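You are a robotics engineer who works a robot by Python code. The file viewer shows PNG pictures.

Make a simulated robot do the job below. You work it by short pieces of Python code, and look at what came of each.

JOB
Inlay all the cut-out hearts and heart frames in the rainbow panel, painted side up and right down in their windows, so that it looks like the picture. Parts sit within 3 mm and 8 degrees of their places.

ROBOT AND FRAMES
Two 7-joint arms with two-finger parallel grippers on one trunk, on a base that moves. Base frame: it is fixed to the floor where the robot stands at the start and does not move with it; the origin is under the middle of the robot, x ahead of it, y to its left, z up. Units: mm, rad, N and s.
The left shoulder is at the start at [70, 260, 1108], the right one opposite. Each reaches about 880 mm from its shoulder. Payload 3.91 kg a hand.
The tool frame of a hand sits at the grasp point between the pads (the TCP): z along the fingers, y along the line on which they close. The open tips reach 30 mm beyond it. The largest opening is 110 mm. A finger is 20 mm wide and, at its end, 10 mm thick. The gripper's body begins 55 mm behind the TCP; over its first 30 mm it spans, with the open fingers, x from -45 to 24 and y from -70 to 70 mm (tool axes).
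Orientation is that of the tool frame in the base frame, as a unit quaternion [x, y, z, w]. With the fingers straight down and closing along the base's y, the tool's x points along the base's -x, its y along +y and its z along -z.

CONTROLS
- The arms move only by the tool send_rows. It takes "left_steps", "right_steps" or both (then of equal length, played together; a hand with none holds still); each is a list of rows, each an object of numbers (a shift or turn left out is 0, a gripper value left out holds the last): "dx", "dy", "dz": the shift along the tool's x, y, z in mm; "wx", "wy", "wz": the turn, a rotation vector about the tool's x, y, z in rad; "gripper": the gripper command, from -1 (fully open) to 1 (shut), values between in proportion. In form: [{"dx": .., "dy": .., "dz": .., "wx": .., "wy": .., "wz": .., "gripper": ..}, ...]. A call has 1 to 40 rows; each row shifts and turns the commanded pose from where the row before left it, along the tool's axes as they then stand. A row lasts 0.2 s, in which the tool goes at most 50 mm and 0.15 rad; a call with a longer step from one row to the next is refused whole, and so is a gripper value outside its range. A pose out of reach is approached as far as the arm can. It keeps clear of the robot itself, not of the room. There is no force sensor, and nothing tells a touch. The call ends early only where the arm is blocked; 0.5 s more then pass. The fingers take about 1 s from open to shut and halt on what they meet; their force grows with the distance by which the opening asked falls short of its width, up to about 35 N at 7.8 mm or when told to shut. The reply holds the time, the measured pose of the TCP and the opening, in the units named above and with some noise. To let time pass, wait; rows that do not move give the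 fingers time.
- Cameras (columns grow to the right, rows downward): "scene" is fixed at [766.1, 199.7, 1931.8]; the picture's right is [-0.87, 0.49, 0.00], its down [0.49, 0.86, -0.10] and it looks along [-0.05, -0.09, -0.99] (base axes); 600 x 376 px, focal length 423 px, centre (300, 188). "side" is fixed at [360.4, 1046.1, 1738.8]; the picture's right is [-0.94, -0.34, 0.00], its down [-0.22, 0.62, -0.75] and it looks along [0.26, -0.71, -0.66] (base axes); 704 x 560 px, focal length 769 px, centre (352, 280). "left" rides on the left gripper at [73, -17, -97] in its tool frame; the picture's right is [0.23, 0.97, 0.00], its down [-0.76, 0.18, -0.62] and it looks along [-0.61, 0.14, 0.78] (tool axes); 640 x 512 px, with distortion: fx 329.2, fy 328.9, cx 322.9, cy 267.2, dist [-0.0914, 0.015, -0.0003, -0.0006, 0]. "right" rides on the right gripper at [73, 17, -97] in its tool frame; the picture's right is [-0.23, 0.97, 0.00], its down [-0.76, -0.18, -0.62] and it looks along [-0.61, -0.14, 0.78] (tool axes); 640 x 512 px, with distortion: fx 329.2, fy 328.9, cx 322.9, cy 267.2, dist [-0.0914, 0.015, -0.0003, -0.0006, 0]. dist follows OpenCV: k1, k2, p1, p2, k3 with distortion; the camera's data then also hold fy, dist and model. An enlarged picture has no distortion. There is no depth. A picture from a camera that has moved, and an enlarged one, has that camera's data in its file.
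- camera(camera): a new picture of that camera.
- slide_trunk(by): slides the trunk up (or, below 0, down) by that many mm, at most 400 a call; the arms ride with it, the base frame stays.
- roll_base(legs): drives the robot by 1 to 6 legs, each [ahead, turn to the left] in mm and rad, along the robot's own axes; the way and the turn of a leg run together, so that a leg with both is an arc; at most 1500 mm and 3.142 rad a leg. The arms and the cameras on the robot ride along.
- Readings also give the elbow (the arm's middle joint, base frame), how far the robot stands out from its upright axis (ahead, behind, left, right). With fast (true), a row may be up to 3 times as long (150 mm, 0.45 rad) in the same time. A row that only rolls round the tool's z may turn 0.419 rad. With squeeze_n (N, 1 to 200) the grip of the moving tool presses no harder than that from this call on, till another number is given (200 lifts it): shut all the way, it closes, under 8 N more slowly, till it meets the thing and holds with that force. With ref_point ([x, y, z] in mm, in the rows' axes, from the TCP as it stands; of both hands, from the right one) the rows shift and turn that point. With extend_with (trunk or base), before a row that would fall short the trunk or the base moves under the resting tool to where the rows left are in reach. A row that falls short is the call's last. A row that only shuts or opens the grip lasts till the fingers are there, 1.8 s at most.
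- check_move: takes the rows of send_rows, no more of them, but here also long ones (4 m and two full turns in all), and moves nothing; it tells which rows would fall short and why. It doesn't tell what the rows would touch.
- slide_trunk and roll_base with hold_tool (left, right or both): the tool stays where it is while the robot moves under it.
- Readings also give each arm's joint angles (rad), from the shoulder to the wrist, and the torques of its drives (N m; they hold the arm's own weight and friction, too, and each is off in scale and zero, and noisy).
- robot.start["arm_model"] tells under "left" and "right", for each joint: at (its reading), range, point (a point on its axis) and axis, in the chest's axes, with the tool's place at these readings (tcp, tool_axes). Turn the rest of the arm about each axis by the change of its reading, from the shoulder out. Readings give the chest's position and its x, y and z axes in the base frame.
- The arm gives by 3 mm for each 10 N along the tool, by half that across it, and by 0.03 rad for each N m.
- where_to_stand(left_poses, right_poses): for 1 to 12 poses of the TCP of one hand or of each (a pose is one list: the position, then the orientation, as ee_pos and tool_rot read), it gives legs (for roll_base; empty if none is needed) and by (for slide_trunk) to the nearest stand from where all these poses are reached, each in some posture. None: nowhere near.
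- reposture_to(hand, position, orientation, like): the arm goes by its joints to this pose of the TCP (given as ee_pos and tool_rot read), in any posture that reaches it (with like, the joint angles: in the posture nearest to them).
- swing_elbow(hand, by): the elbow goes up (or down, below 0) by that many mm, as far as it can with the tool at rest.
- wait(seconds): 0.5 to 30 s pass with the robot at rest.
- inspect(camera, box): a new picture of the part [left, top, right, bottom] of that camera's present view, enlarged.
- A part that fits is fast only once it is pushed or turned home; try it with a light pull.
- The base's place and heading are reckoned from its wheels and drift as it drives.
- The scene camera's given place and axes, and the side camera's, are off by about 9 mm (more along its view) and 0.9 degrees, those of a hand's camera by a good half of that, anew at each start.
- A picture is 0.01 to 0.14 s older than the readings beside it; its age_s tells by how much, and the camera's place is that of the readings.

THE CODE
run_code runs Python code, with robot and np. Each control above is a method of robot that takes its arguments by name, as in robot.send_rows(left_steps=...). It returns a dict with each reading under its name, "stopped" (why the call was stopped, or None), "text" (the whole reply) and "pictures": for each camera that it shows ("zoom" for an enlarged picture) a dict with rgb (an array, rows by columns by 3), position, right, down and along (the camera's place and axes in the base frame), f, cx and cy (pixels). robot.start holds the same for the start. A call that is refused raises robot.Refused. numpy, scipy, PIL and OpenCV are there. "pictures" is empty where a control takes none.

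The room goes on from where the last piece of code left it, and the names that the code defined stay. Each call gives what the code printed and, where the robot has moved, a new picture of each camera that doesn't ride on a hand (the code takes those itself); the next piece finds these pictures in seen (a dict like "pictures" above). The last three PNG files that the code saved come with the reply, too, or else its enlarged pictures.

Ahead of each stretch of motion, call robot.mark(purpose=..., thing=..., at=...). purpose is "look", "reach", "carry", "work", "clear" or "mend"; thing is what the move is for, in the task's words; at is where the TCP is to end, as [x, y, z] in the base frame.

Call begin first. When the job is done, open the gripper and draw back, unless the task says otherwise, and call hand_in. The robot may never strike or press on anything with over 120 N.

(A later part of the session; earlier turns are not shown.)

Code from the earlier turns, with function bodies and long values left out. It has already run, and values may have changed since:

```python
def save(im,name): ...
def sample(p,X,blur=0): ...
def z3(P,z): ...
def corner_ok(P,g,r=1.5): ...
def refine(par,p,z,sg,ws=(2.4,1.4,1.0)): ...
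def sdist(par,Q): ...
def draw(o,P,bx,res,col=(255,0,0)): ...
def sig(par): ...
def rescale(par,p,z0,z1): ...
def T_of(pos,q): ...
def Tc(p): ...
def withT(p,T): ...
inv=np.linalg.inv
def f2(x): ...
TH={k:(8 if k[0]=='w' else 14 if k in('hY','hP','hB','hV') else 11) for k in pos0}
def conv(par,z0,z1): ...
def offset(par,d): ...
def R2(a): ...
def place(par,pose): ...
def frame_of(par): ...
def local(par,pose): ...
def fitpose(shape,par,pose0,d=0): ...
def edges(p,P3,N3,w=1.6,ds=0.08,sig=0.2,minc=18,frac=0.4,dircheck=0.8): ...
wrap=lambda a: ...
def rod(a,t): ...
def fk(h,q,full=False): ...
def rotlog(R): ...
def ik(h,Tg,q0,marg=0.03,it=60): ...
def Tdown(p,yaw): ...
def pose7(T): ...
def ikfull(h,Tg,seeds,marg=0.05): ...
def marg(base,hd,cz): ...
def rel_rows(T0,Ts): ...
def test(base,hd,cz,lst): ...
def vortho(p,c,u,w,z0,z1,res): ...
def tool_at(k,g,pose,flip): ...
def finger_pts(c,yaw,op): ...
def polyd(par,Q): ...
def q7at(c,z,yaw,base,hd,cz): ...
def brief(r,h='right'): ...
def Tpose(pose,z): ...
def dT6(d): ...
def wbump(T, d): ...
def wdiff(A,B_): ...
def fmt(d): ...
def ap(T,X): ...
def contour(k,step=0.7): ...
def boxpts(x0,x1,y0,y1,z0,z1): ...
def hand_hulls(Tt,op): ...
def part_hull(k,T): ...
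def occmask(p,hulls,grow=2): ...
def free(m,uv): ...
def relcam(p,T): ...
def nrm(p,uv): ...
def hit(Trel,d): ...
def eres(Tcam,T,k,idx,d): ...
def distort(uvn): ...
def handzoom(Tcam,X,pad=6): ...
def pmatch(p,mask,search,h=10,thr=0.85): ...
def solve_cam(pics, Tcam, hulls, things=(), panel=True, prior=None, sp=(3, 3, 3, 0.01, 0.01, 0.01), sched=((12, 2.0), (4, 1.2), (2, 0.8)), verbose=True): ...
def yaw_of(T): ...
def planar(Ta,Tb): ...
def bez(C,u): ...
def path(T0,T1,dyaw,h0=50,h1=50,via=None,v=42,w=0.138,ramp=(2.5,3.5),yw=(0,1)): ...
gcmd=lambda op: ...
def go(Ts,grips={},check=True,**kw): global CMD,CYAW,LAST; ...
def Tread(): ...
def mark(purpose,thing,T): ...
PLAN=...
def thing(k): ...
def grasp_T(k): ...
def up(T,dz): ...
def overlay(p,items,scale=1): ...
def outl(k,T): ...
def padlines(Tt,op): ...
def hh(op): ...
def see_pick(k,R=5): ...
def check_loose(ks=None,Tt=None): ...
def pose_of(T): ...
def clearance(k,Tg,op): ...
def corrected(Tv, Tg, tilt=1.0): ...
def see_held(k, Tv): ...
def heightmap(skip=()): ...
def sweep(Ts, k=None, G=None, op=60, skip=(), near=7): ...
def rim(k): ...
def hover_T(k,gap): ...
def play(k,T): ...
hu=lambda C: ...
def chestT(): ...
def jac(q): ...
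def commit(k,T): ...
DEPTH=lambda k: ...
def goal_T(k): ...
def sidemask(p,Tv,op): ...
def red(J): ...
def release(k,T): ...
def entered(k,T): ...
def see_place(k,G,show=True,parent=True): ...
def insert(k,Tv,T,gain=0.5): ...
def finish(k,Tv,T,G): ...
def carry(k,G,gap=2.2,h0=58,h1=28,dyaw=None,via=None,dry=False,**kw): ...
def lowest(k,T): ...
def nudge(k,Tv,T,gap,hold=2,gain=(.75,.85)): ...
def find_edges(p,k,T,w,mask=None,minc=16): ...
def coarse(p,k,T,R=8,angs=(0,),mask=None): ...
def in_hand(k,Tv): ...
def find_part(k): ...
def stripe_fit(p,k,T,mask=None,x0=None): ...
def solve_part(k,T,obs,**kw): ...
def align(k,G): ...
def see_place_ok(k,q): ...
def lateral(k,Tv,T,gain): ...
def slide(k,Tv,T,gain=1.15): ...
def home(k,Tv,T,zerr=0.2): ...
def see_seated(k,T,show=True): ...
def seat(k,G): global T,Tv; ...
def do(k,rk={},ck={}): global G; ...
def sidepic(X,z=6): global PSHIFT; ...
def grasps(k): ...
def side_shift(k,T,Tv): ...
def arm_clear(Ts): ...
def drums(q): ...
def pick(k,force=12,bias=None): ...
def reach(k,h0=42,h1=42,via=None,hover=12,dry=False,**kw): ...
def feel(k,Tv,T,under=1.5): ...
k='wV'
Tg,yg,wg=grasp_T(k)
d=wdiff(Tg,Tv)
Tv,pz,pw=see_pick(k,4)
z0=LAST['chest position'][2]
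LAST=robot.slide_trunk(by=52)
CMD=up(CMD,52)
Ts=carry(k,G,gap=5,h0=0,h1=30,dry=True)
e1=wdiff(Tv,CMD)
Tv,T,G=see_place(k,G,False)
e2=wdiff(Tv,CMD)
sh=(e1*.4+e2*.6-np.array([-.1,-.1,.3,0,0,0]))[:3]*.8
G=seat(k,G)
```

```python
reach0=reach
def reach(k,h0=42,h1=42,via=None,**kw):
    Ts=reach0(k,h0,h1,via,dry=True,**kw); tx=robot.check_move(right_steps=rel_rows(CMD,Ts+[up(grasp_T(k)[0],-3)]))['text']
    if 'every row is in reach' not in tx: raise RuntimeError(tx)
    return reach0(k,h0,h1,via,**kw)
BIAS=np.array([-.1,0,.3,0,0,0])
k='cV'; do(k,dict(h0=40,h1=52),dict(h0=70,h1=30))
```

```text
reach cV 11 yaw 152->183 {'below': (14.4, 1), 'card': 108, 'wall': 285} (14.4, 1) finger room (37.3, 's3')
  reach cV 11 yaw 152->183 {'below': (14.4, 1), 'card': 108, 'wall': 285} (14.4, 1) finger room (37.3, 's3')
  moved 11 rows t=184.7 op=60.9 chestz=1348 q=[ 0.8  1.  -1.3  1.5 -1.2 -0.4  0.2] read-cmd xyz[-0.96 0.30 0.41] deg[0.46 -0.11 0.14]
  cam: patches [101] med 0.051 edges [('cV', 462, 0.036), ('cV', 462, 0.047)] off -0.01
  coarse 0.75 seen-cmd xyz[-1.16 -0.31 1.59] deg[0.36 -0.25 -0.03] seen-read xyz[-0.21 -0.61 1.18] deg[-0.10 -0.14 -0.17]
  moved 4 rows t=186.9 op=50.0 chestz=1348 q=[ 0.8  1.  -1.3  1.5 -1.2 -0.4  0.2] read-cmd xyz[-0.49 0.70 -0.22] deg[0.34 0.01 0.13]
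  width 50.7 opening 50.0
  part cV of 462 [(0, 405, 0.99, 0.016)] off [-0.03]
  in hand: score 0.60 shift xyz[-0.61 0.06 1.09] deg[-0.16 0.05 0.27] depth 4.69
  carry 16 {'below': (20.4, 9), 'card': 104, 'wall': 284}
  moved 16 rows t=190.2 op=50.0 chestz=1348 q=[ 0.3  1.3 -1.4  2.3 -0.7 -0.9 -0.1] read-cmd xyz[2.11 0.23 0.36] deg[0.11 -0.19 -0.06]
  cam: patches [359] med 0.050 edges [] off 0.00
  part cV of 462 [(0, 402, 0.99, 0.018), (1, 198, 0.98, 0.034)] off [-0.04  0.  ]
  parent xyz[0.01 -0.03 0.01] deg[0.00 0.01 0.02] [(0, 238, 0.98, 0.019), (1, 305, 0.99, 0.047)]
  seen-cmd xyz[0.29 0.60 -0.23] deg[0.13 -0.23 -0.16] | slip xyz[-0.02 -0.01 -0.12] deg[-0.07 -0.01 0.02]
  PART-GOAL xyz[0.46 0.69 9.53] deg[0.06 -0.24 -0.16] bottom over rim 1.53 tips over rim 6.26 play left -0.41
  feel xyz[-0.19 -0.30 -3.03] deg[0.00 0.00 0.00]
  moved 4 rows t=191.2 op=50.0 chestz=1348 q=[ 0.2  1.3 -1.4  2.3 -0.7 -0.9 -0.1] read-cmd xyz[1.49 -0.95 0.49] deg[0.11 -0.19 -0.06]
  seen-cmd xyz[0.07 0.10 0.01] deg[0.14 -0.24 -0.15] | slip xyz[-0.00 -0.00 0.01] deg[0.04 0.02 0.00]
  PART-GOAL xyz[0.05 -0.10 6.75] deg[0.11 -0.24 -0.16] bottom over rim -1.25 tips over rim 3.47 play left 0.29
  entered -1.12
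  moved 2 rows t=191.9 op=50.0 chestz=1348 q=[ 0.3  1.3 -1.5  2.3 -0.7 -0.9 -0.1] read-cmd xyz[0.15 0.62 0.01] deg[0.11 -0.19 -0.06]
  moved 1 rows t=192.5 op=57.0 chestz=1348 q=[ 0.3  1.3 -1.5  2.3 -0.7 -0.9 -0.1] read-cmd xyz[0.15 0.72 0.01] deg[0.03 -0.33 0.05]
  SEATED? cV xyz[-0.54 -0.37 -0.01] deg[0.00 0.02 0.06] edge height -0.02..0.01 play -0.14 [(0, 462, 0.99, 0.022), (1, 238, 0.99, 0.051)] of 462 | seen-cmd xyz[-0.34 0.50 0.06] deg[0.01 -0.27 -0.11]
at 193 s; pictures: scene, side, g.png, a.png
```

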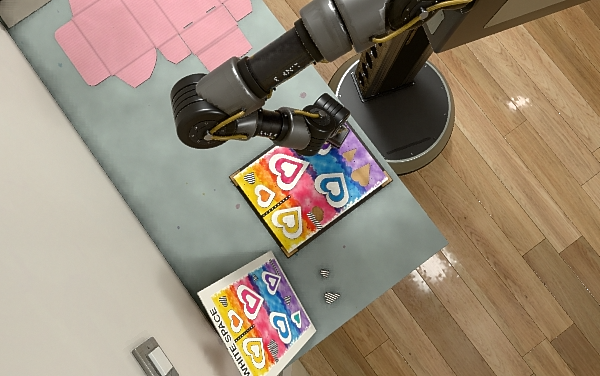

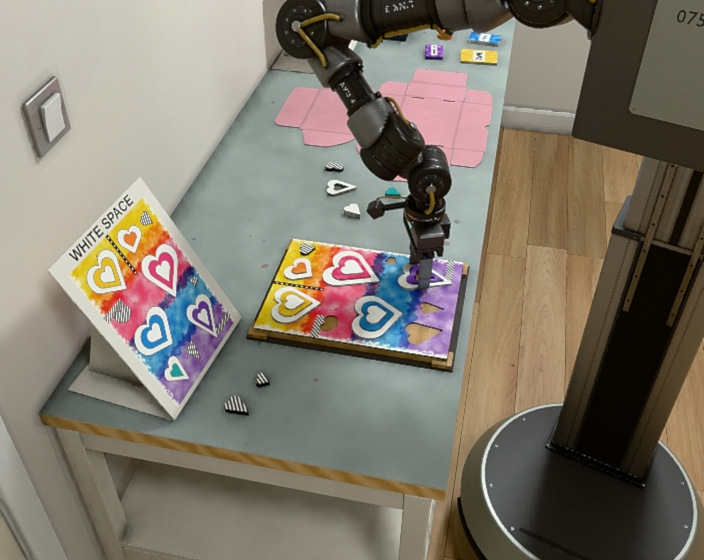

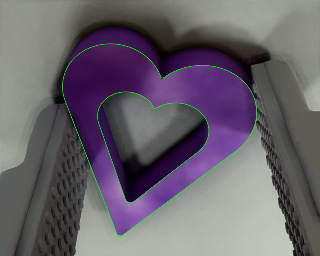

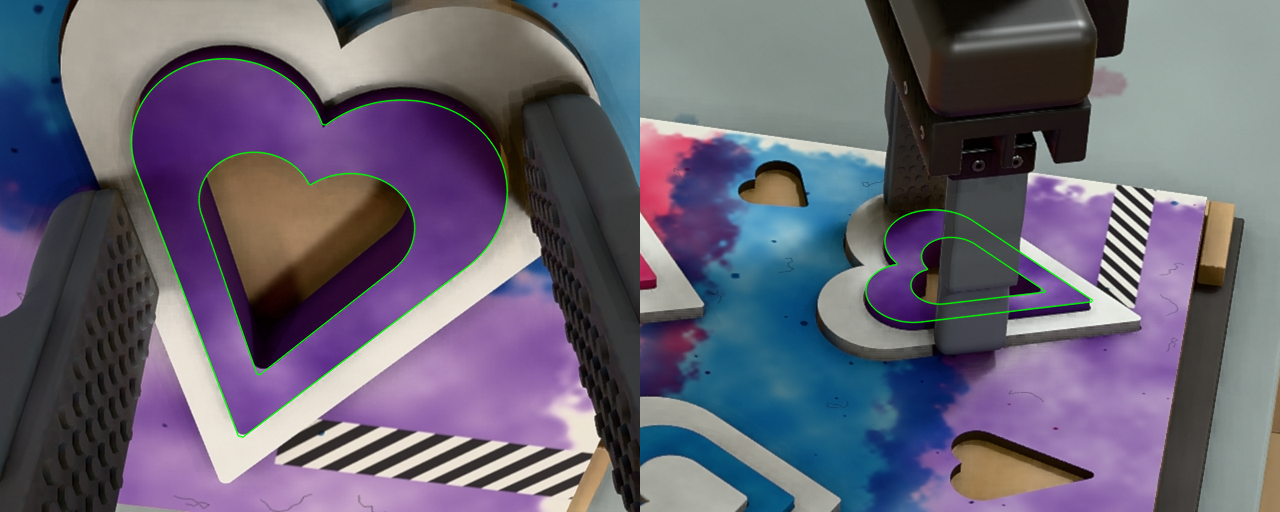

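```python
CMD=wbump(CMD,np.r_[0,0,0,np.radians([.1,-.15,0])])
k='hV'; do(k,dict(h0=36,h1=48),dict(h0=72,h1=30))
```

```text
reach hV 16 yaw 210->118 {'below': (14.0, 1), 'card': 266, 'wall': 289} (14.1, 1) finger room (54.6, 'wT')
  reach hV 16 yaw 210->118 {'below': (14.0, 1), 'card': 266, 'wall': 289} (14.1, 1) finger room (54.6, 'wT')
  moved 16 rows t=196.1 op=40.0 chestz=1348 q=[-0.   1.6 -1.8  1.9  0.2 -0.2  0.8] read-cmd xyz[0.68 -0.31 0.41] deg[0.31 0.08 0.39]
  cam: patches [] med 0.000 edges [('hV', 160, 0.055), ('wT', 240, 0.024), ('hT', 138, 0.035), ('hV', 155, 0.041)] off 0.01
  coarse 0.72 seen-cmd xyz[-0.25 -0.99 0.49] deg[0.22 0.18 0.23] seen-read xyz[-0.92 -0.68 0.09] deg[-0.10 0.10 -0.17]
  moved 4 rows t=198.3 op=29.1 chestz=1348 q=[-0.   1.6 -1.8  1.8  0.2 -0.2  0.9] read-cmd xyz[0.59 -0.31 0.02] deg[0.12 0.20 0.09]
  width 29.7 opening 29.1
  part hV of 160 [(0, 96, 0.86, 0.07)] off [0.12]
  in hand: score 0.41 shift xyz[0.03 0.15 0.14] deg[0.05 -0.04 0.40] depth 3.74
  carry 16 {'below': (20.1, 9), 'card': 285, 'wall': 289}
  moved 16 rows t=201.6 op=29.1 chestz=1345 q=[ 0.3  1.3 -1.4  2.4 -0.8 -0.9  1. ] read-cmd xyz[2.10 -0.45 0.10] deg[0.01 0.24 0.11]
  cam: patches [331] med 0.044 edges [] off 0.00
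  part hV of 160 [(0, 96, 0.79, 0.044), (1, 38, 0.74, 0.101)] off [0.01 0.  ]
  parent xyz[0.05 0.02 0.00] deg[0.00 0.00 0.03] [(0, 180, 0.94, 0.025), (1, 186, 0.98, 0.037)]
  seen-cmd xyz[0.06 -0.70 0.08] deg[0.01 0.29 -0.13] | slip xyz[0.10 -0.10 0.31] deg[0.07 0.02 -0.26]
  PART-GOAL xyz[0.07 -0.80 13.30] deg[0.08 0.31 -0.43] bottom over rim 2.30 tips over rim 10.53 play left -0.28
  feel xyz[0.22 0.55 -3.80] deg[0.00 0.00 0.23]
  moved 4 rows t=202.6 op=29.1 chestz=1345 q=[ 0.3  1.3 -1.4  2.4 -0.8 -0.9  1. ] read-cmd xyz[0.11 1.12 0.10] deg[-0.10 0.27 0.35]
  seen-cmd xyz[-0.55 -0.74 0.08] deg[-0.04 0.27 0.13] | slip xyz[0.04 -0.05 -0.02] deg[0.10 -0.21 0.44]
  PART-GOAL xyz[-0.25 -0.39 9.48] deg[0.13 0.09 0.51] bottom over rim -1.52 tips over rim 6.73 play left -0.10
  entered -1.49
  moved 3 rows t=203.4 op=29.1 chestz=1345 q=[ 0.3  1.3 -1.4  2.3 -0.8 -0.9  1. ] read-cmd xyz[0.86 -0.24 0.81] deg[0.01 0.24 0.07]
  moved 1 rows t=204.0 op=36.0 chestz=1345 q=[ 0.3  1.3 -1.4  2.3 -0.8 -0.9  1. ] read-cmd xyz[0.97 -0.14 0.61] deg[0.01 0.24 0.07]
  SEATED? hV xyz[0.10 0.18 -0.03] deg[-0.29 0.08 -0.43] edge height -0.12..0.04 play 0.32 [(0, 160, 0.93, 0.022), (1, 75, 1.0, 0.032)] of 160 | seen-cmd xyz[-0.41 -0.32 0.39] deg[-0.02 0.30 -0.05]
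at 204 s; pictures: scene, side, g.png, a.png
```

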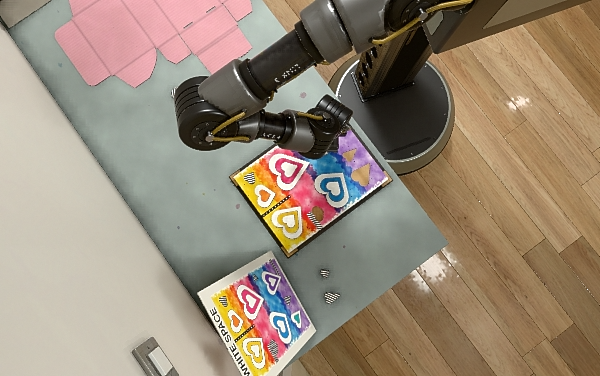

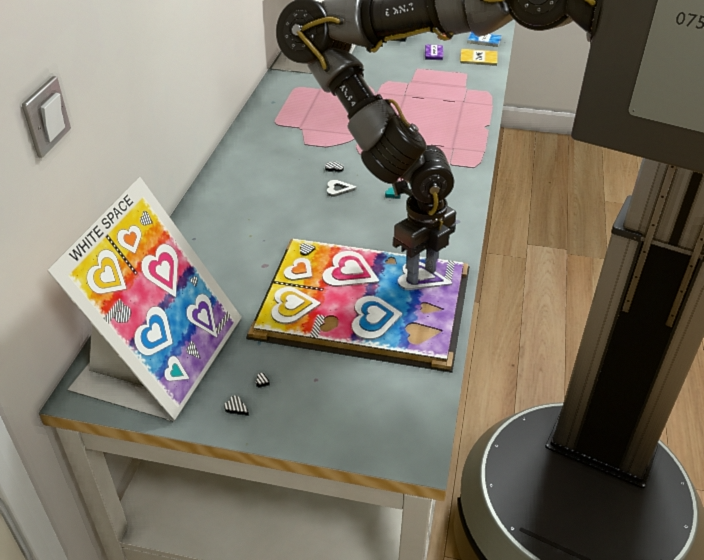

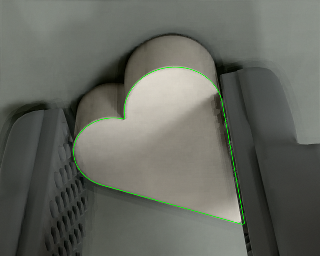

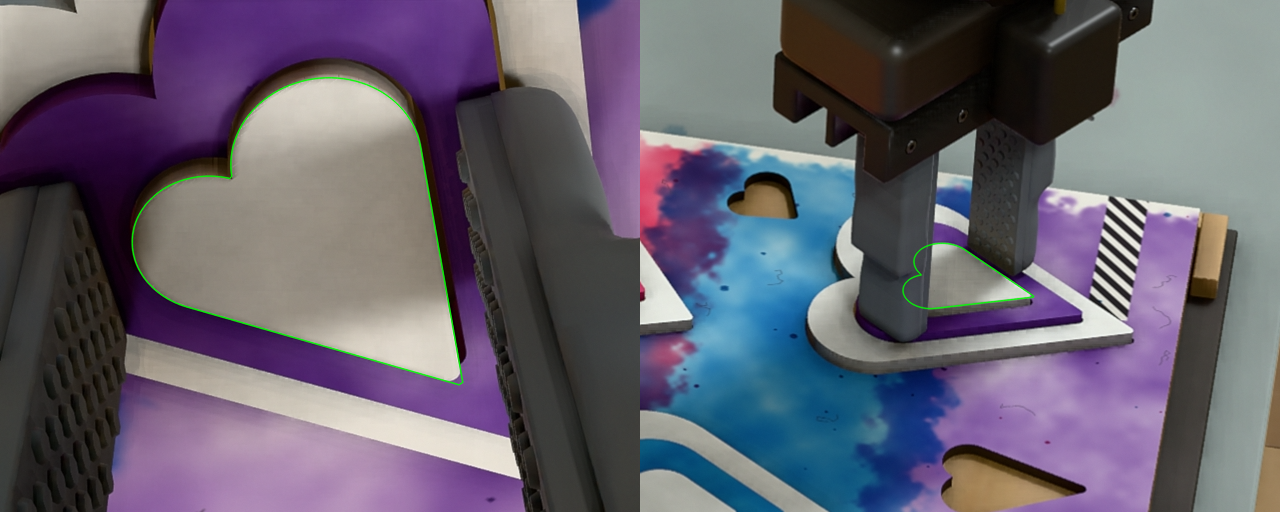

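```python
CMD=wbump(CMD,np.r_[0,0,0,np.radians([0,.12,0])])
k='wT'; do(k,dict(h0=38,h1=48),dict(h0=72,h1=36))
```

```text
reach wT 12 yaw 152->170 {'below': (12.5, 1), 'card': 283, 'wall': 214} (9.5, 1) finger room (29.3, 's2')
  reach wT 12 yaw 152->170 {'below': (12.5, 1), 'card': 283, 'wall': 214} (9.5, 1) finger room (29.3, 's2')
  moved 12 rows t=206.8 op=60.0 chestz=1345 q=[-0.2  1.6 -1.8  1.6  0.5  0.   0. ] read-cmd xyz[2.49 0.64 -0.09] deg[0.00 0.00 0.09]
  cam: patches [18] med 0.091 edges [('wT', 418, 0.038), ('wT', 418, 0.054)] off -0.01
  coarse 0.78 seen-cmd xyz[0.31 1.31 -0.10] deg[-0.06 0.03 0.03] seen-read xyz[-2.18 0.67 -0.01] deg[-0.06 0.03 -0.06]
  moved 4 rows t=209.0 op=49.2 chestz=1345 q=[-0.2  1.6 -1.8  1.5  0.4  0.   0. ] read-cmd xyz[1.54 1.74 1.87] deg[0.00 0.00 0.10]
  width 50.0 opening 49.2
  part wT of 418 [(0, 347, 1.0, 0.013)] off [-0.05]
  in hand: score 0.60 shift xyz[0.68 0.04 0.06] deg[-0.12 0.15 -0.04] depth 3.46
  carry 20 {'below': (20.7, 1), 'card': 247, 'wall': 214}
  moved 20 rows t=213.1 op=49.2 chestz=1347 q=[ 0.8  1.  -1.6  2.2 -1.2 -0.7  1. ] read-cmd xyz[0.04 -0.95 -0.85] deg[0.09 -0.22 -0.05]
  cam: patches [215] med 0.056 edges [] off 0.00
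  part wT of 418 [(0, 347, 1.0, 0.014), (1, 97, 1.0, 0.021)] off [-0.05  0.  ]
  seen-cmd xyz[-0.61 -0.56 0.02] deg[0.02 -0.04 -0.16] | slip xyz[-0.25 0.00 -0.19] deg[-0.09 0.12 -0.03]
  PART-GOAL xyz[-0.75 -0.54 5.88] deg[-0.08 0.08 -0.19] bottom over rim 1.73 tips over rim 4.78 play left -0.09
  feel xyz[0.71 0.37 -3.23] deg[0.00 0.00 0.00]
  moved 4 rows t=214.3 op=49.2 chestz=1347 q=[ 0.8  1.  -1.6  2.2 -1.2 -0.7  1. ] read-cmd xyz[0.12 -1.83 -1.03] deg[0.09 -0.22 -0.05]
  seen-cmd xyz[-1.28 -0.83 0.28] deg[0.05 -0.05 -0.19] | slip xyz[0.03 0.02 0.08] deg[-0.08 0.58 -0.04]
  PART-GOAL xyz[-0.68 -0.40 2.99] deg[-0.12 0.65 -0.25] bottom over rim -1.16 tips over rim 1.82 play left 0.01
  entered -0.75
  moved 2 rows t=215.0 op=49.2 chestz=1347 q=[ 0.8  1.  -1.6  2.2 -1.2 -0.7  0.9] read-cmd xyz[-0.51 -0.62 0.16] deg[0.09 -0.22 -0.11]
  moved 1 rows t=215.5 op=55.9 chestz=1347 q=[ 0.8  1.  -1.6  2.2 -1.2 -0.7  0.9] read-cmd xyz[-0.31 -0.63 -0.04] deg[-0.03 -0.10 0.35]
  SEATED? wT xyz[0.33 -0.28 0.06] deg[0.05 0.11 0.19] edge height 0.00..0.11 play 0.13 [(0, 418, 1.0, 0.014), (1, 105, 1.0, 0.019)] of 418 | seen-cmd xyz[-0.39 -1.00 0.16] deg[0.03 -0.02 0.16]
at 216 s; pictures: scene, side, g.png, a.png
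```

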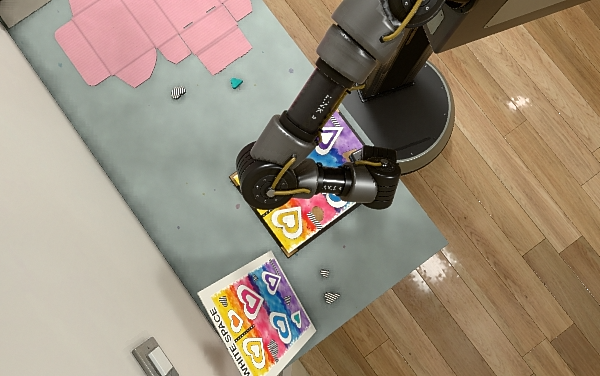

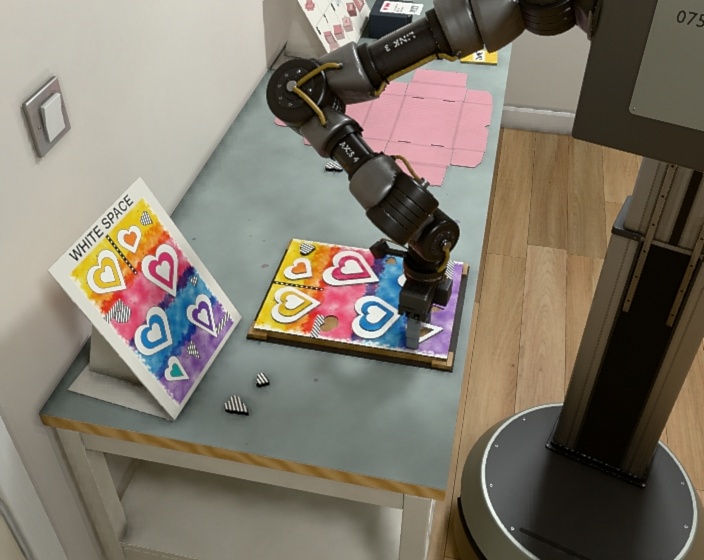

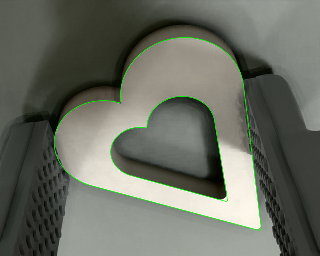

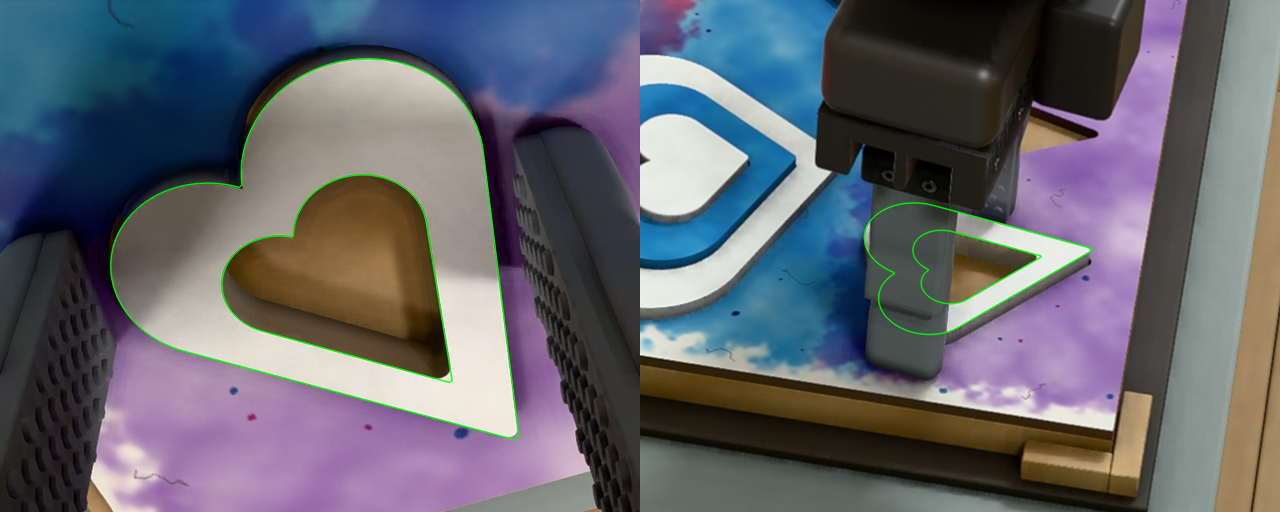

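```python
PLAN['hT']=('side2',195); BIAS=np.array([-.3,-.2,.2,0,0,0])
k='hT'; do(k,dict(h0=50,h1=48,via=[[690,-30,900]]),dict(h0=66,h1=36,via=[[690,-30,900]]))
```

```text
reach hT 15 yaw 178->195 {'below': (16.1, 1), 'card': 249, 'wall': 325} (16.2, 1) finger room (114.1, 's2')
  reach hT 15 yaw 178->195 {'below': (16.1, 1), 'card': 249, 'wall': 325} (16.2, 1) finger room (114.1, 's2')
  moved 15 rows t=218.8 op=35.8 chestz=1347 q=[-0.1  1.5 -2.2  1.9  0.7 -0.3 -0.6] read-cmd xyz[1.19 0.19 -0.19] deg[-0.01 0.11 0.25]
  cam: patches [] med 0.000 edges [('hT', 138, 0.027), ('hT', 137, 0.053)] off -0.02
  coarse 0.83 seen-cmd xyz[0.58 0.76 0.22] deg[-0.81 0.36 0.27] seen-read xyz[-0.60 0.57 0.42] deg[-0.80 0.24 0.02]
  moved 4 rows t=221.1 op=25.0 chestz=1347 q=[-0.1  1.5 -2.2  1.8  0.7 -0.3 -0.6] read-cmd xyz[0.51 0.28 -1.28] deg[-0.01 0.11 0.39]
  width 25.7 opening 25.0
  part hT of 138 [(0, 87, 0.79, 0.053)] off [-0.]
  in hand: score 0.42 shift xyz[-1.81 -0.13 -0.08] deg[0.06 -0.01 -0.03] depth 3.52
  carry 20 {'below': (21.5, 13), 'card': 245, 'wall': 326}
  moved 20 rows t=225.2 op=24.9 chestz=1347 q=[ 0.9  1.  -1.7  2.2 -1.2 -0.7 -0. ] read-cmd xyz[-0.67 -0.67 -1.52] deg[0.11 -0.06 0.03]
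  cam: patches [269] med 0.039 edges [] off 0.00
  part hT of 138 [(0, 90, 0.91, 0.045), (1, 32, 0.31, 0.26)] off [-0.09 -0.  ]
  parent xyz[-0.03 -0.03 0.00] deg[0.00 -0.00 0.05] [(0, 199, 0.98, 0.024), (1, 145, 1.0, 0.029)]
  seen-cmd xyz[-0.98 1.13 -0.68] deg[0.04 -0.07 -0.12] | slip xyz[0.24 -0.04 0.37] deg[0.25 0.13 -0.24]
  PART-GOAL xyz[-0.38 1.35 9.68] deg[0.29 0.06 -0.41] bottom over rim 1.68 tips over rim 7.09 play left -0.90
  feel xyz[0.20 -0.72 -3.18] deg[0.00 0.00 0.21]
  moved 4 rows t=226.1 op=24.9 chestz=1347 q=[ 0.9  1.  -1.7  2.2 -1.2 -0.7 -0.1] read-cmd xyz[1.12 -1.07 -0.54] deg[0.05 0.04 0.39]
  seen-cmd xyz[-0.54 0.22 0.05] deg[0.01 -0.07 0.17] | slip xyz[0.29 0.22 0.51] deg[0.21 0.09 0.06]
  PART-GOAL xyz[0.55 -0.12 7.75] deg[0.47 0.16 0.15] bottom over rim -0.25 tips over rim 4.65 play left -0.06
  entered -0.12
  slide xyz[-0.60 0.03 0.00] deg[0.00 0.00 -0.00]
  moved 3 rows t=226.8 op=24.9 chestz=1347 q=[ 0.9  1.  -1.7  2.2 -1.2 -0.7 -0. ] read-cmd xyz[0.54 0.21 -1.74] deg[0.01 -0.12 0.39]
  seen-cmd xyz[-0.41 0.47 -0.58] deg[0.02 -0.06 0.20] | slip xyz[0.05 0.12 0.26] deg[0.22 0.16 -0.13]
  PART-GOAL xyz[0.08 0.31 7.37] deg[0.71 0.33 0.06] bottom over rim -0.63 tips over rim 4.01 play left 0.08
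  entered -0.43
  moved 3 rows t=227.5 op=24.9 chestz=1347 q=[ 0.9  1.  -1.7  2.2 -1.2 -0.7 -0.1] read-cmd xyz[1.23 -1.00 0.11] deg[0.05 0.04 0.39]
  moved 1 rows t=228.1 op=31.9 chestz=1347 q=[ 0.9  1.  -1.7  2.2 -1.2 -0.7 -0.1] read-cmd xyz[0.34 -0.29 -0.29] deg[0.05 0.04 0.39]
  SEATED? hT xyz[-0.59 0.09 -0.08] deg[1.69 0.20 0.22] edge height -0.43..0.39 play -0.29 [(0, 138, 0.9, 0.024), (1, 70, 0.93, 0.044)] of 138 | seen-cmd xyz[-0.16 -0.09 0.02] deg[0.02 -0.07 0.20]
at 228 s; pictures: scene, side, g.png, a.png
```

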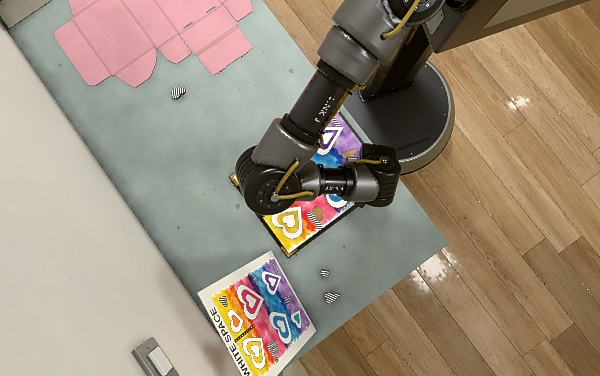

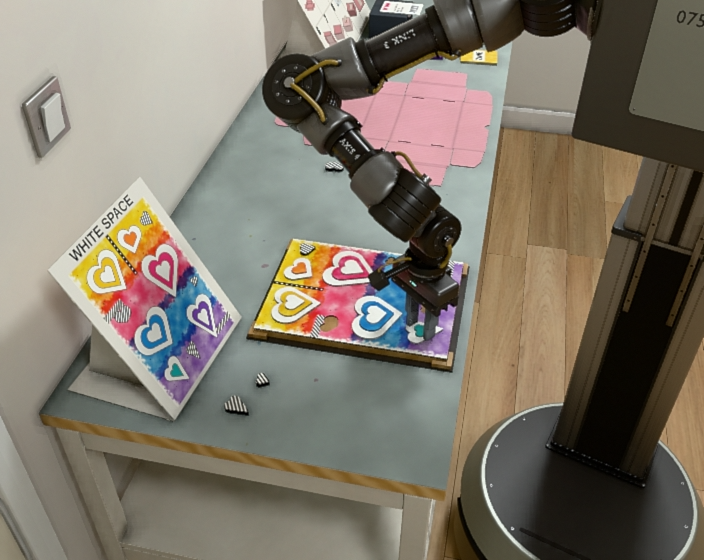

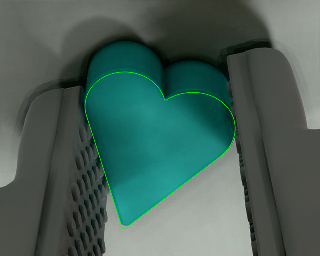

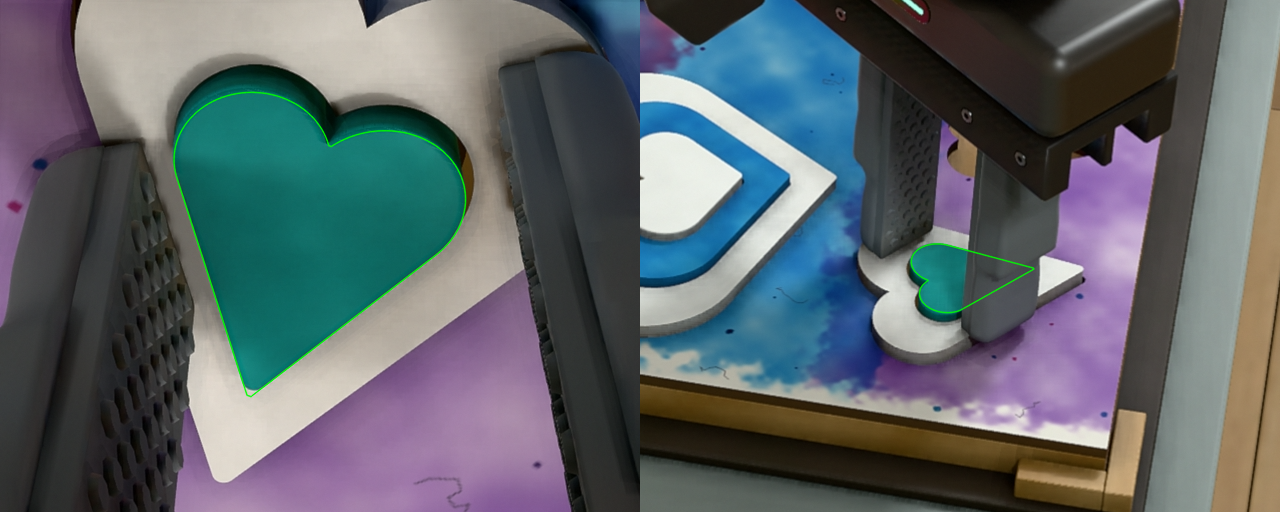

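```python
BIAS=np.array([-.2,0,.2,0,0,0])
k='s2'; reach(k,50,48,[[720,-40,900]]); G=pick(k); carry(k,G,h0=70,h1=36); Tv,T,G=see_place(k,G); print(side_shift(k,T,Tv))
```

```text
reach s2 17 yaw 238->277 {'below': (17.0, 1), 'card': 228, 'wall': 220} (17.0, 1) finger room (289.9, 's1')
  reach s2 17 yaw 238->277 {'below': (17.0, 1), 'card': 228, 'wall': 220} (17.0, 1) finger room (289.9, 's1')
  moved 17 rows t=232.0 op=52.2 chestz=1346 q=[-0.2  1.4 -2.2  1.2  0.8  0.1 -1.6] read-cmd xyz[0.91 1.54 1.21] deg[-0.01 0.16 -0.03]
  cam: patches [] med 0.000 edges [('s2', 130, 0.038), ('s2', 118, 0.074)] off -0.06
  coarse 0.93 seen-cmd xyz[-1.09 1.91 1.07] deg[0.08 0.14 -0.00] seen-read xyz[-2.00 0.37 -0.13] deg[0.08 -0.03 0.03]
  moved 4 rows t=234.2 op=41.2 chestz=1346 q=[-0.2  1.4 -2.2  1.2  0.8  0.1 -1.6] read-cmd xyz[2.66 1.56 0.13] deg[-0.02 0.32 -0.03]
  width 42.1 opening 41.2
  part s2 of 167 [(0, 103, 0.97, 0.026)] off [-0.15]
  in hand: score 0.87 shift xyz[0.08 -1.01 0.94] deg[0.00 -0.00 -0.47] depth 5.14
  carry 24 {'below': (19.7, 17), 'card': 116, 'wall': 220}
  moved 24 rows t=239.1 op=41.2 chestz=1346 q=[ 0.5  1.2 -1.1  1.8 -1.1 -0.4  0.4] read-cmd xyz[0.33 -0.72 -1.36] deg[0.01 0.11 0.16]
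  cam: patches [285] med 0.035 edges [] off 0.00
  part s2 of 167 [(0, 104, 0.96, 0.026)] off [-0.14]
  seen-cmd xyz[-0.30 -0.26 -0.98] deg[-0.13 0.16 0.01] | slip xyz[-0.10 0.04 -0.15] deg[-0.00 -0.00 -0.01]
  PART-GOAL xyz[-0.27 -0.28 5.04] deg[-0.13 0.16 -0.00] bottom over rim 0.89 tips over rim 4.19 play left 0.07
(array([ 0.32, -0.09]), 0.96, 0.25)
at 239 s; pictures: scene, side, g.png, a.png
```

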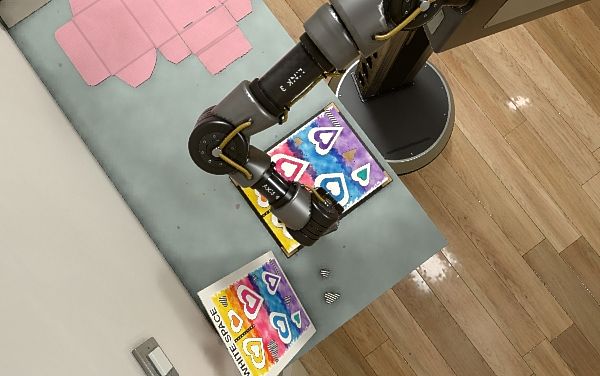

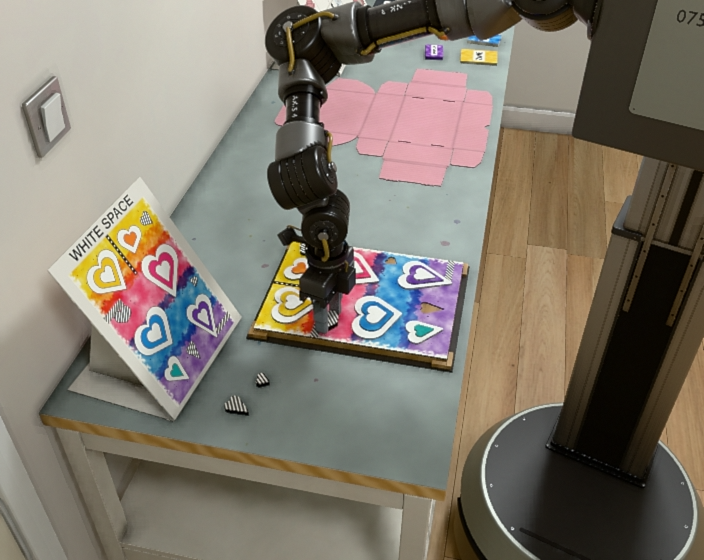

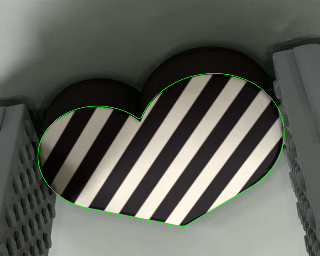

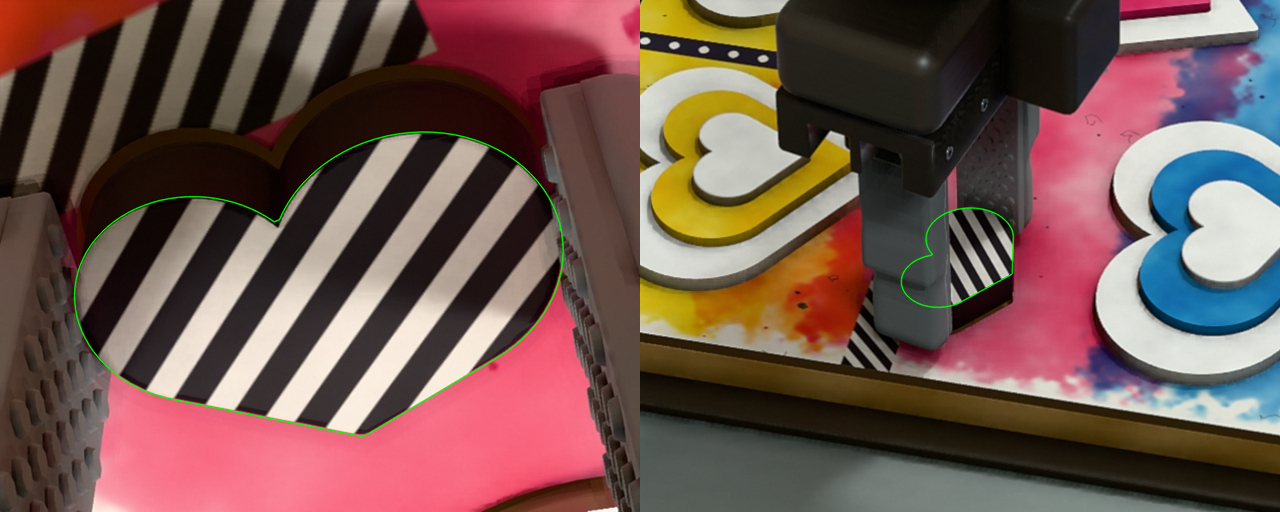

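```python
def feel(k,Tv,T,under=1.5):
    e=wdiff(Tv,CMD); gap=T[2,3]-TH[k]-rim(k)+(0.2-e[2])*.6; d=lateral(k,Tv,T,1.0); d[:2]+=e[:2]-(e[:2]*[.6,.5]+[-.2,-.1]); zs=([gap-.9] if gap>1.2 else [max(gap,0)*.3])+[gap+.2,gap+under,gap+under]
    print('  feel',fmt(np.r_[d[:2],-zs[-1],0,0,d[5]])); return go([wbump(CMD,np.r_[d[:2],-z,0,0,d[5]]) for z in zs],check=False)
G=seat(k,G)
```

```text
cam: patches [287] med 0.036 edges [] off 0.00
  part s2 of 167 [(0, 104, 0.96, 0.028)] off [-0.15]
  seen-cmd xyz[-0.30 -0.25 -0.98] deg[-0.14 0.15 0.01] | slip xyz[0.03 -0.02 0.03] deg[-0.00 -0.00 -0.02]
  PART-GOAL xyz[-0.25 -0.30 5.06] deg[-0.14 0.15 -0.02] bottom over rim 0.91 tips over rim 4.18 play left 0.08
  side check (array([ 0.3 , -0.08]), 0.96, 0.25)
  feel xyz[0.35 0.30 -3.12] deg[0.00 0.00 0.00]
  moved 4 rows t=240.2 op=41.2 chestz=1346 q=[ 0.5  1.2 -1.1  1.8 -1.1 -0.4  0.4] read-cmd xyz[1.58 -0.14 -1.04] deg[0.01 0.11 0.16]
  seen-cmd xyz[-0.47 -0.74 -0.92] deg[-0.11 0.16 0.04] | slip xyz[-0.00 0.00 0.00] deg[-0.00 -0.00 0.00]
  PART-GOAL xyz[-0.06 -0.48 2.01] deg[-0.11 0.15 0.02] bottom over rim -2.14 tips over rim 1.13 play left -0.01
  entered -2.09
  moved 2 rows t=240.8 op=40.8 chestz=1346 q=[ 0.5  1.2 -1.1  1.8 -1.1 -0.4  0.4] read-cmd xyz[0.35 -0.25 0.16] deg[-0.00 -0.00 0.16]
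  moved 1 rows t=241.4 op=48.3 chestz=1346 q=[ 0.5  1.2 -1.1  1.8 -1.1 -0.4  0.4] read-cmd xyz[0.25 0.25 0.06] deg[0.11 -0.01 0.04]
  SEATED? s2 xyz[0.33 -0.24 -0.07] deg[0.00 -0.00 0.07] edge height -0.07..-0.07 play 0.08 [(0, 134, 0.98, 0.029)] of 167 | seen-cmd xyz[-0.11 -0.35 -0.05] deg[-0.06 -0.01 -0.08] (array([ 0.97, -0.73]), 0.96, 0.3)
at 241 s; pictures: scene, side, a.png
```

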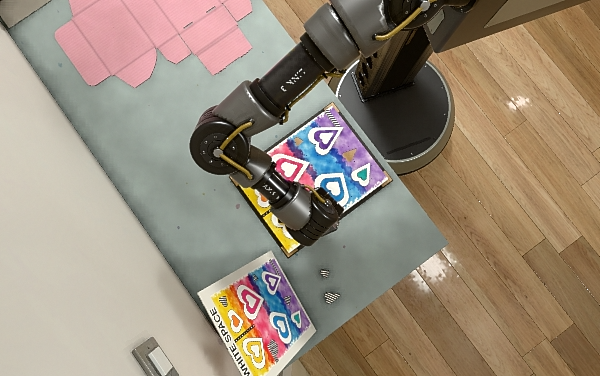

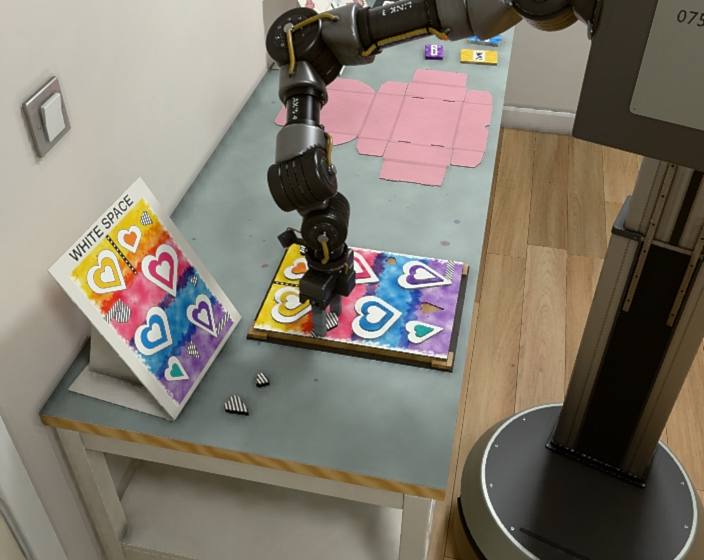

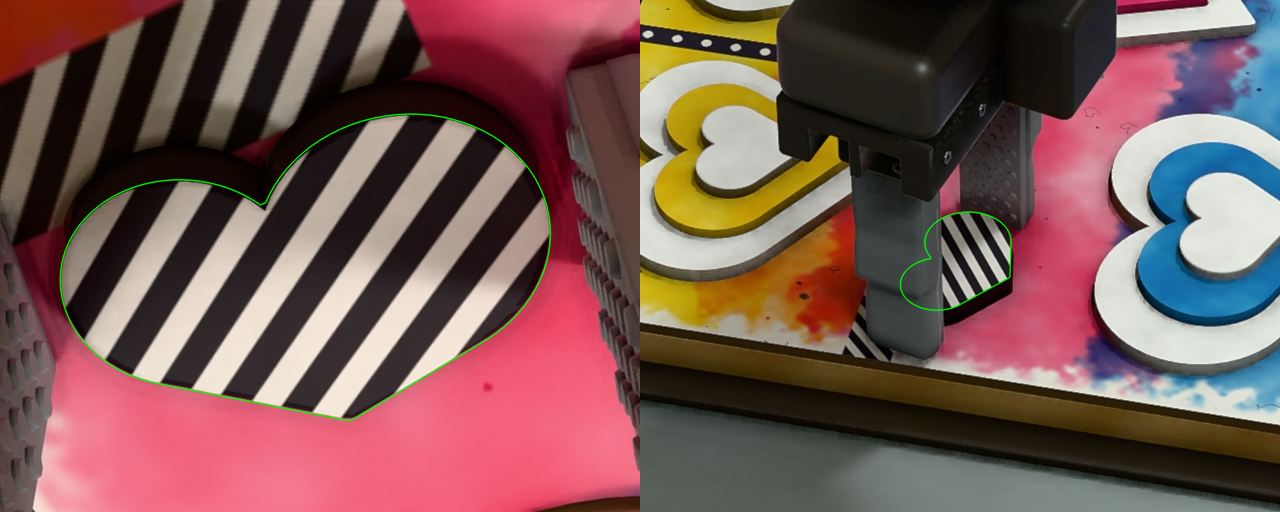

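```python
BIAS=np.array([-.3,-.2,0,0,0,0])
k='s4'; do(k,dict(h0=36,h1=48),dict(h0=72,h1=36))
```

```text
reach s4 10 yaw 175->144 {'below': (11.1, 1), 'card': 52, 'wall': 216} (11.1, 1) finger room (22.6, 's3')
  reach s4 10 yaw 175->144 {'below': (11.1, 1), 'card': 52, 'wall': 216} (11.1, 1) finger room (22.6, 's3')
  moved 10 rows t=243.8 op=37.1 chestz=1347 q=[ 1.   0.7 -1.2  0.7 -1.2 -0.2  0.3] read-cmd xyz[0.24 0.54 -1.39] deg[0.14 0.07 0.32]
  cam: patches [] med 0.000 edges [('s4', 134, 0.026), ('s4', 121, 0.065)] off -0.05
  coarse 0.97 seen-cmd xyz[0.61 -0.28 -1.19] deg[0.22 0.22 0.05] seen-read xyz[0.37 -0.81 0.20] deg[0.07 0.15 -0.28]
  moved 4 rows t=245.8 op=26.5 chestz=1347 q=[ 1.   0.7 -1.2  0.6 -1.2 -0.2  0.3] read-cmd xyz[-1.02 0.61 -1.31] deg[0.11 -0.04 0.20]
  width 27.5 opening 26.5
  part s4 of 165 [(0, 65, 1.0, 0.019)] off [-0.14]
  in hand: score 0.95 shift xyz[1.43 -0.80 0.41] deg[-0.00 -0.00 -0.30] depth 4.61
  carry 18 {'below': (21.5, 11), 'card': 50, 'wall': 217}
  moved 18 rows t=249.8 op=26.5 chestz=1348 q=[ 0.7  1.1 -1.6  2.3 -1.2 -0.8  1.1] read-cmd xyz[-0.23 -0.88 -0.69] deg[-0.14 -0.22 -0.03]
  cam: patches [259] med 0.049 edges [] off 0.00
  part s4 of 165 [(0, 60, 1.0, 0.023)] off [-0.14]
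  seen-cmd xyz[-0.13 0.10 -0.86] deg[-0.11 -0.17 -0.19] | slip xyz[-0.02 0.05 -0.20] deg[-0.00 -0.00 -0.01]
  PART-GOAL xyz[0.21 0.31 5.28] deg[-0.11 -0.17 -0.21] bottom over rim 1.13 tips over rim 5.03 play left 0.11
  side check (array([-0.19, -0.3 ]), 0.96, 0.25)
  feel xyz[-0.10 -0.15 -3.27] deg[0.00 0.00 0.01]
  moved 4 rows t=250.9 op=26.5 chestz=1348 q=[ 0.7  1.1 -1.6  2.3 -1.1 -0.8  1.1] read-cmd xyz[2.57 -0.86 -0.92] deg[-0.25 -0.21 -0.03]
  seen-cmd xyz[0.11 -0.45 -0.67] deg[-0.13 -0.13 -0.12] | slip xyz[-0.00 -0.00 0.00] deg[-0.00 -0.00 0.01]
  PART-GOAL xyz[0.34 -0.39 2.21] deg[-0.13 -0.14 -0.12] bottom over rim -1.94 tips over rim 1.96 play left -0.06
  entered -1.88
  moved 2 rows t=251.5 op=26.5 chestz=1348 q=[ 0.7  1.1 -1.6  2.3 -1.1 -0.8  1. ] read-cmd xyz[1.33 -1.13 -0.04] deg[-0.25 -0.21 -0.03]
  moved 1 rows t=252.1 op=33.7 chestz=1348 q=[ 0.7  1.1 -1.6  2.3 -1.1 -0.8  1. ] read-cmd xyz[1.33 -1.13 0.06] deg[-0.02 -0.23 0.31]
  SEATED? s4 xyz[0.41 -0.41 0.06] deg[-0.00 -0.00 0.32] edge height 0.06..0.06 play -0.07 [(0, 107, 0.96, 0.027)] of 165 | seen-cmd xyz[0.33 -0.77 0.05] deg[-0.05 -0.18 0.20] (array([-0.12,  0.02]), 0.95, 0.31)
at 252 s; pictures: scene, side, g.png, a.png
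```

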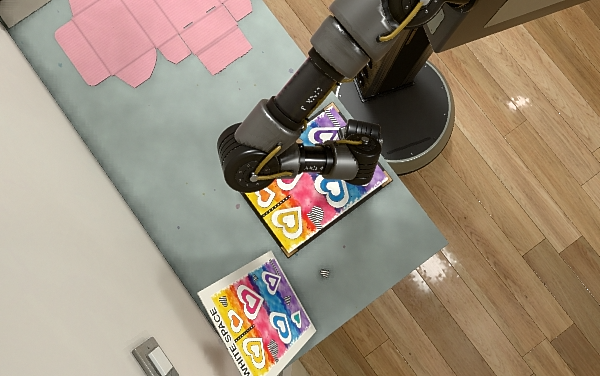

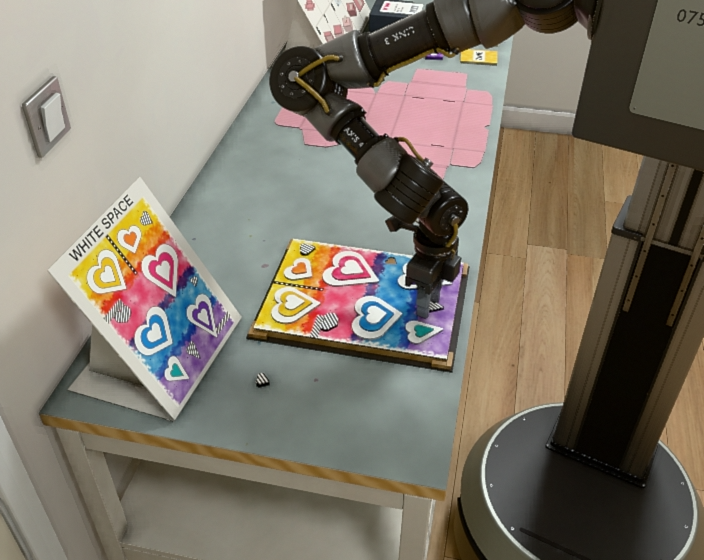

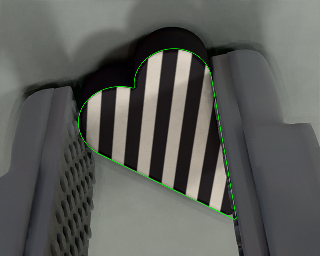

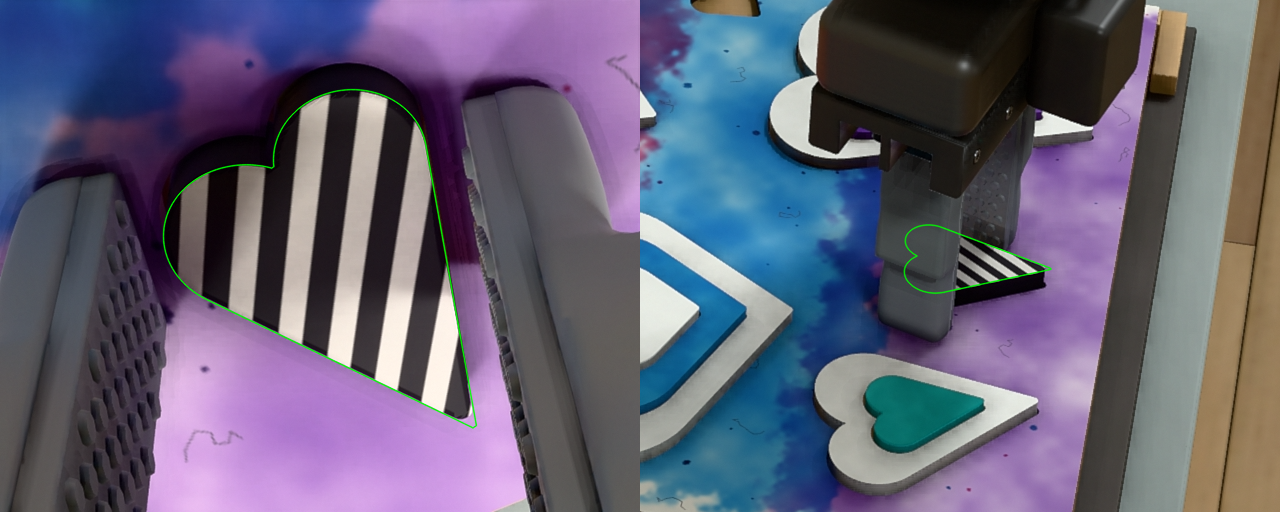

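```python
BIAS=np.array([0,-.2,-.5,0,0,0])
k='s3'; reach(k,44,50); G=pick(k); carry(k,G,h0=72,h1=38); Tv,T,G=see_place(k,G); print(side_shift(k,T,Tv))
```

```text
reach s3 12 yaw 170->218 {'below': (12.3, 1), 'card': 52, 'wall': 214} (12.3, 1) finger room (88.5, 'wY')
  reach s3 12 yaw 170->218 {'below': (12.3, 1), 'card': 52, 'wall': 214} (12.3, 1) finger room (88.5, 'wY')
  moved 12 rows t=254.9 op=31.4 chestz=1344 q=[ 1.   1.  -1.5  1.2 -1.1 -0.2 -0.6] read-cmd xyz[-1.16 0.79 -1.29] deg[0.07 0.15 0.46]
  cam: patches [24] med 0.037 edges [('s3', 74, 0.043), ('s3', 71, 0.055)] off 0.00
  coarse 0.98 seen-cmd xyz[-1.17 1.14 -0.26] deg[-0.07 0.40 0.16] seen-read xyz[-0.01 0.35 1.04] deg[-0.14 0.26 -0.31]
  moved 4 rows t=257.4 op=20.5 chestz=1344 q=[ 1.   0.9 -1.5  1.2 -1.1 -0.1 -0.6] read-cmd xyz[-0.77 0.59 -0.15] deg[0.00 0.00 0.50]
  width 21.2 opening 20.5
  part s3 of 115 [(0, 49, 0.98, 0.023)] off [-0.04]
  in hand: score 0.94 shift xyz[0.06 0.18 -0.27] deg[-0.00 -0.00 -0.08] depth 3.93
  carry 18 {'below': (22.2, 11), 'card': 49, 'wall': 214}
  moved 18 rows t=261.0 op=20.5 chestz=1349 q=[ 0.4  1.5 -1.7  2.2 -0.4 -0.7 -0.1] read-cmd xyz[0.47 -0.45 0.04] deg[-0.10 -0.13 0.35]
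  cam: patches [277] med 0.051 edges [] off 0.00
  part s3 of 115 [(0, 49, 0.96, 0.03)] off [-0.06]
  seen-cmd xyz[-0.05 0.03 -0.28] deg[-0.10 -0.18 0.22] | slip xyz[0.06 -0.00 0.02] deg[-0.00 -0.00 0.02]
  PART-GOAL xyz[0.08 0.18 6.59] deg[-0.10 -0.18 0.24] bottom over rim 2.44 tips over rim 6.79 play left 0.29
None
at 261 s; pictures: scene, side, g.png, a.png
```

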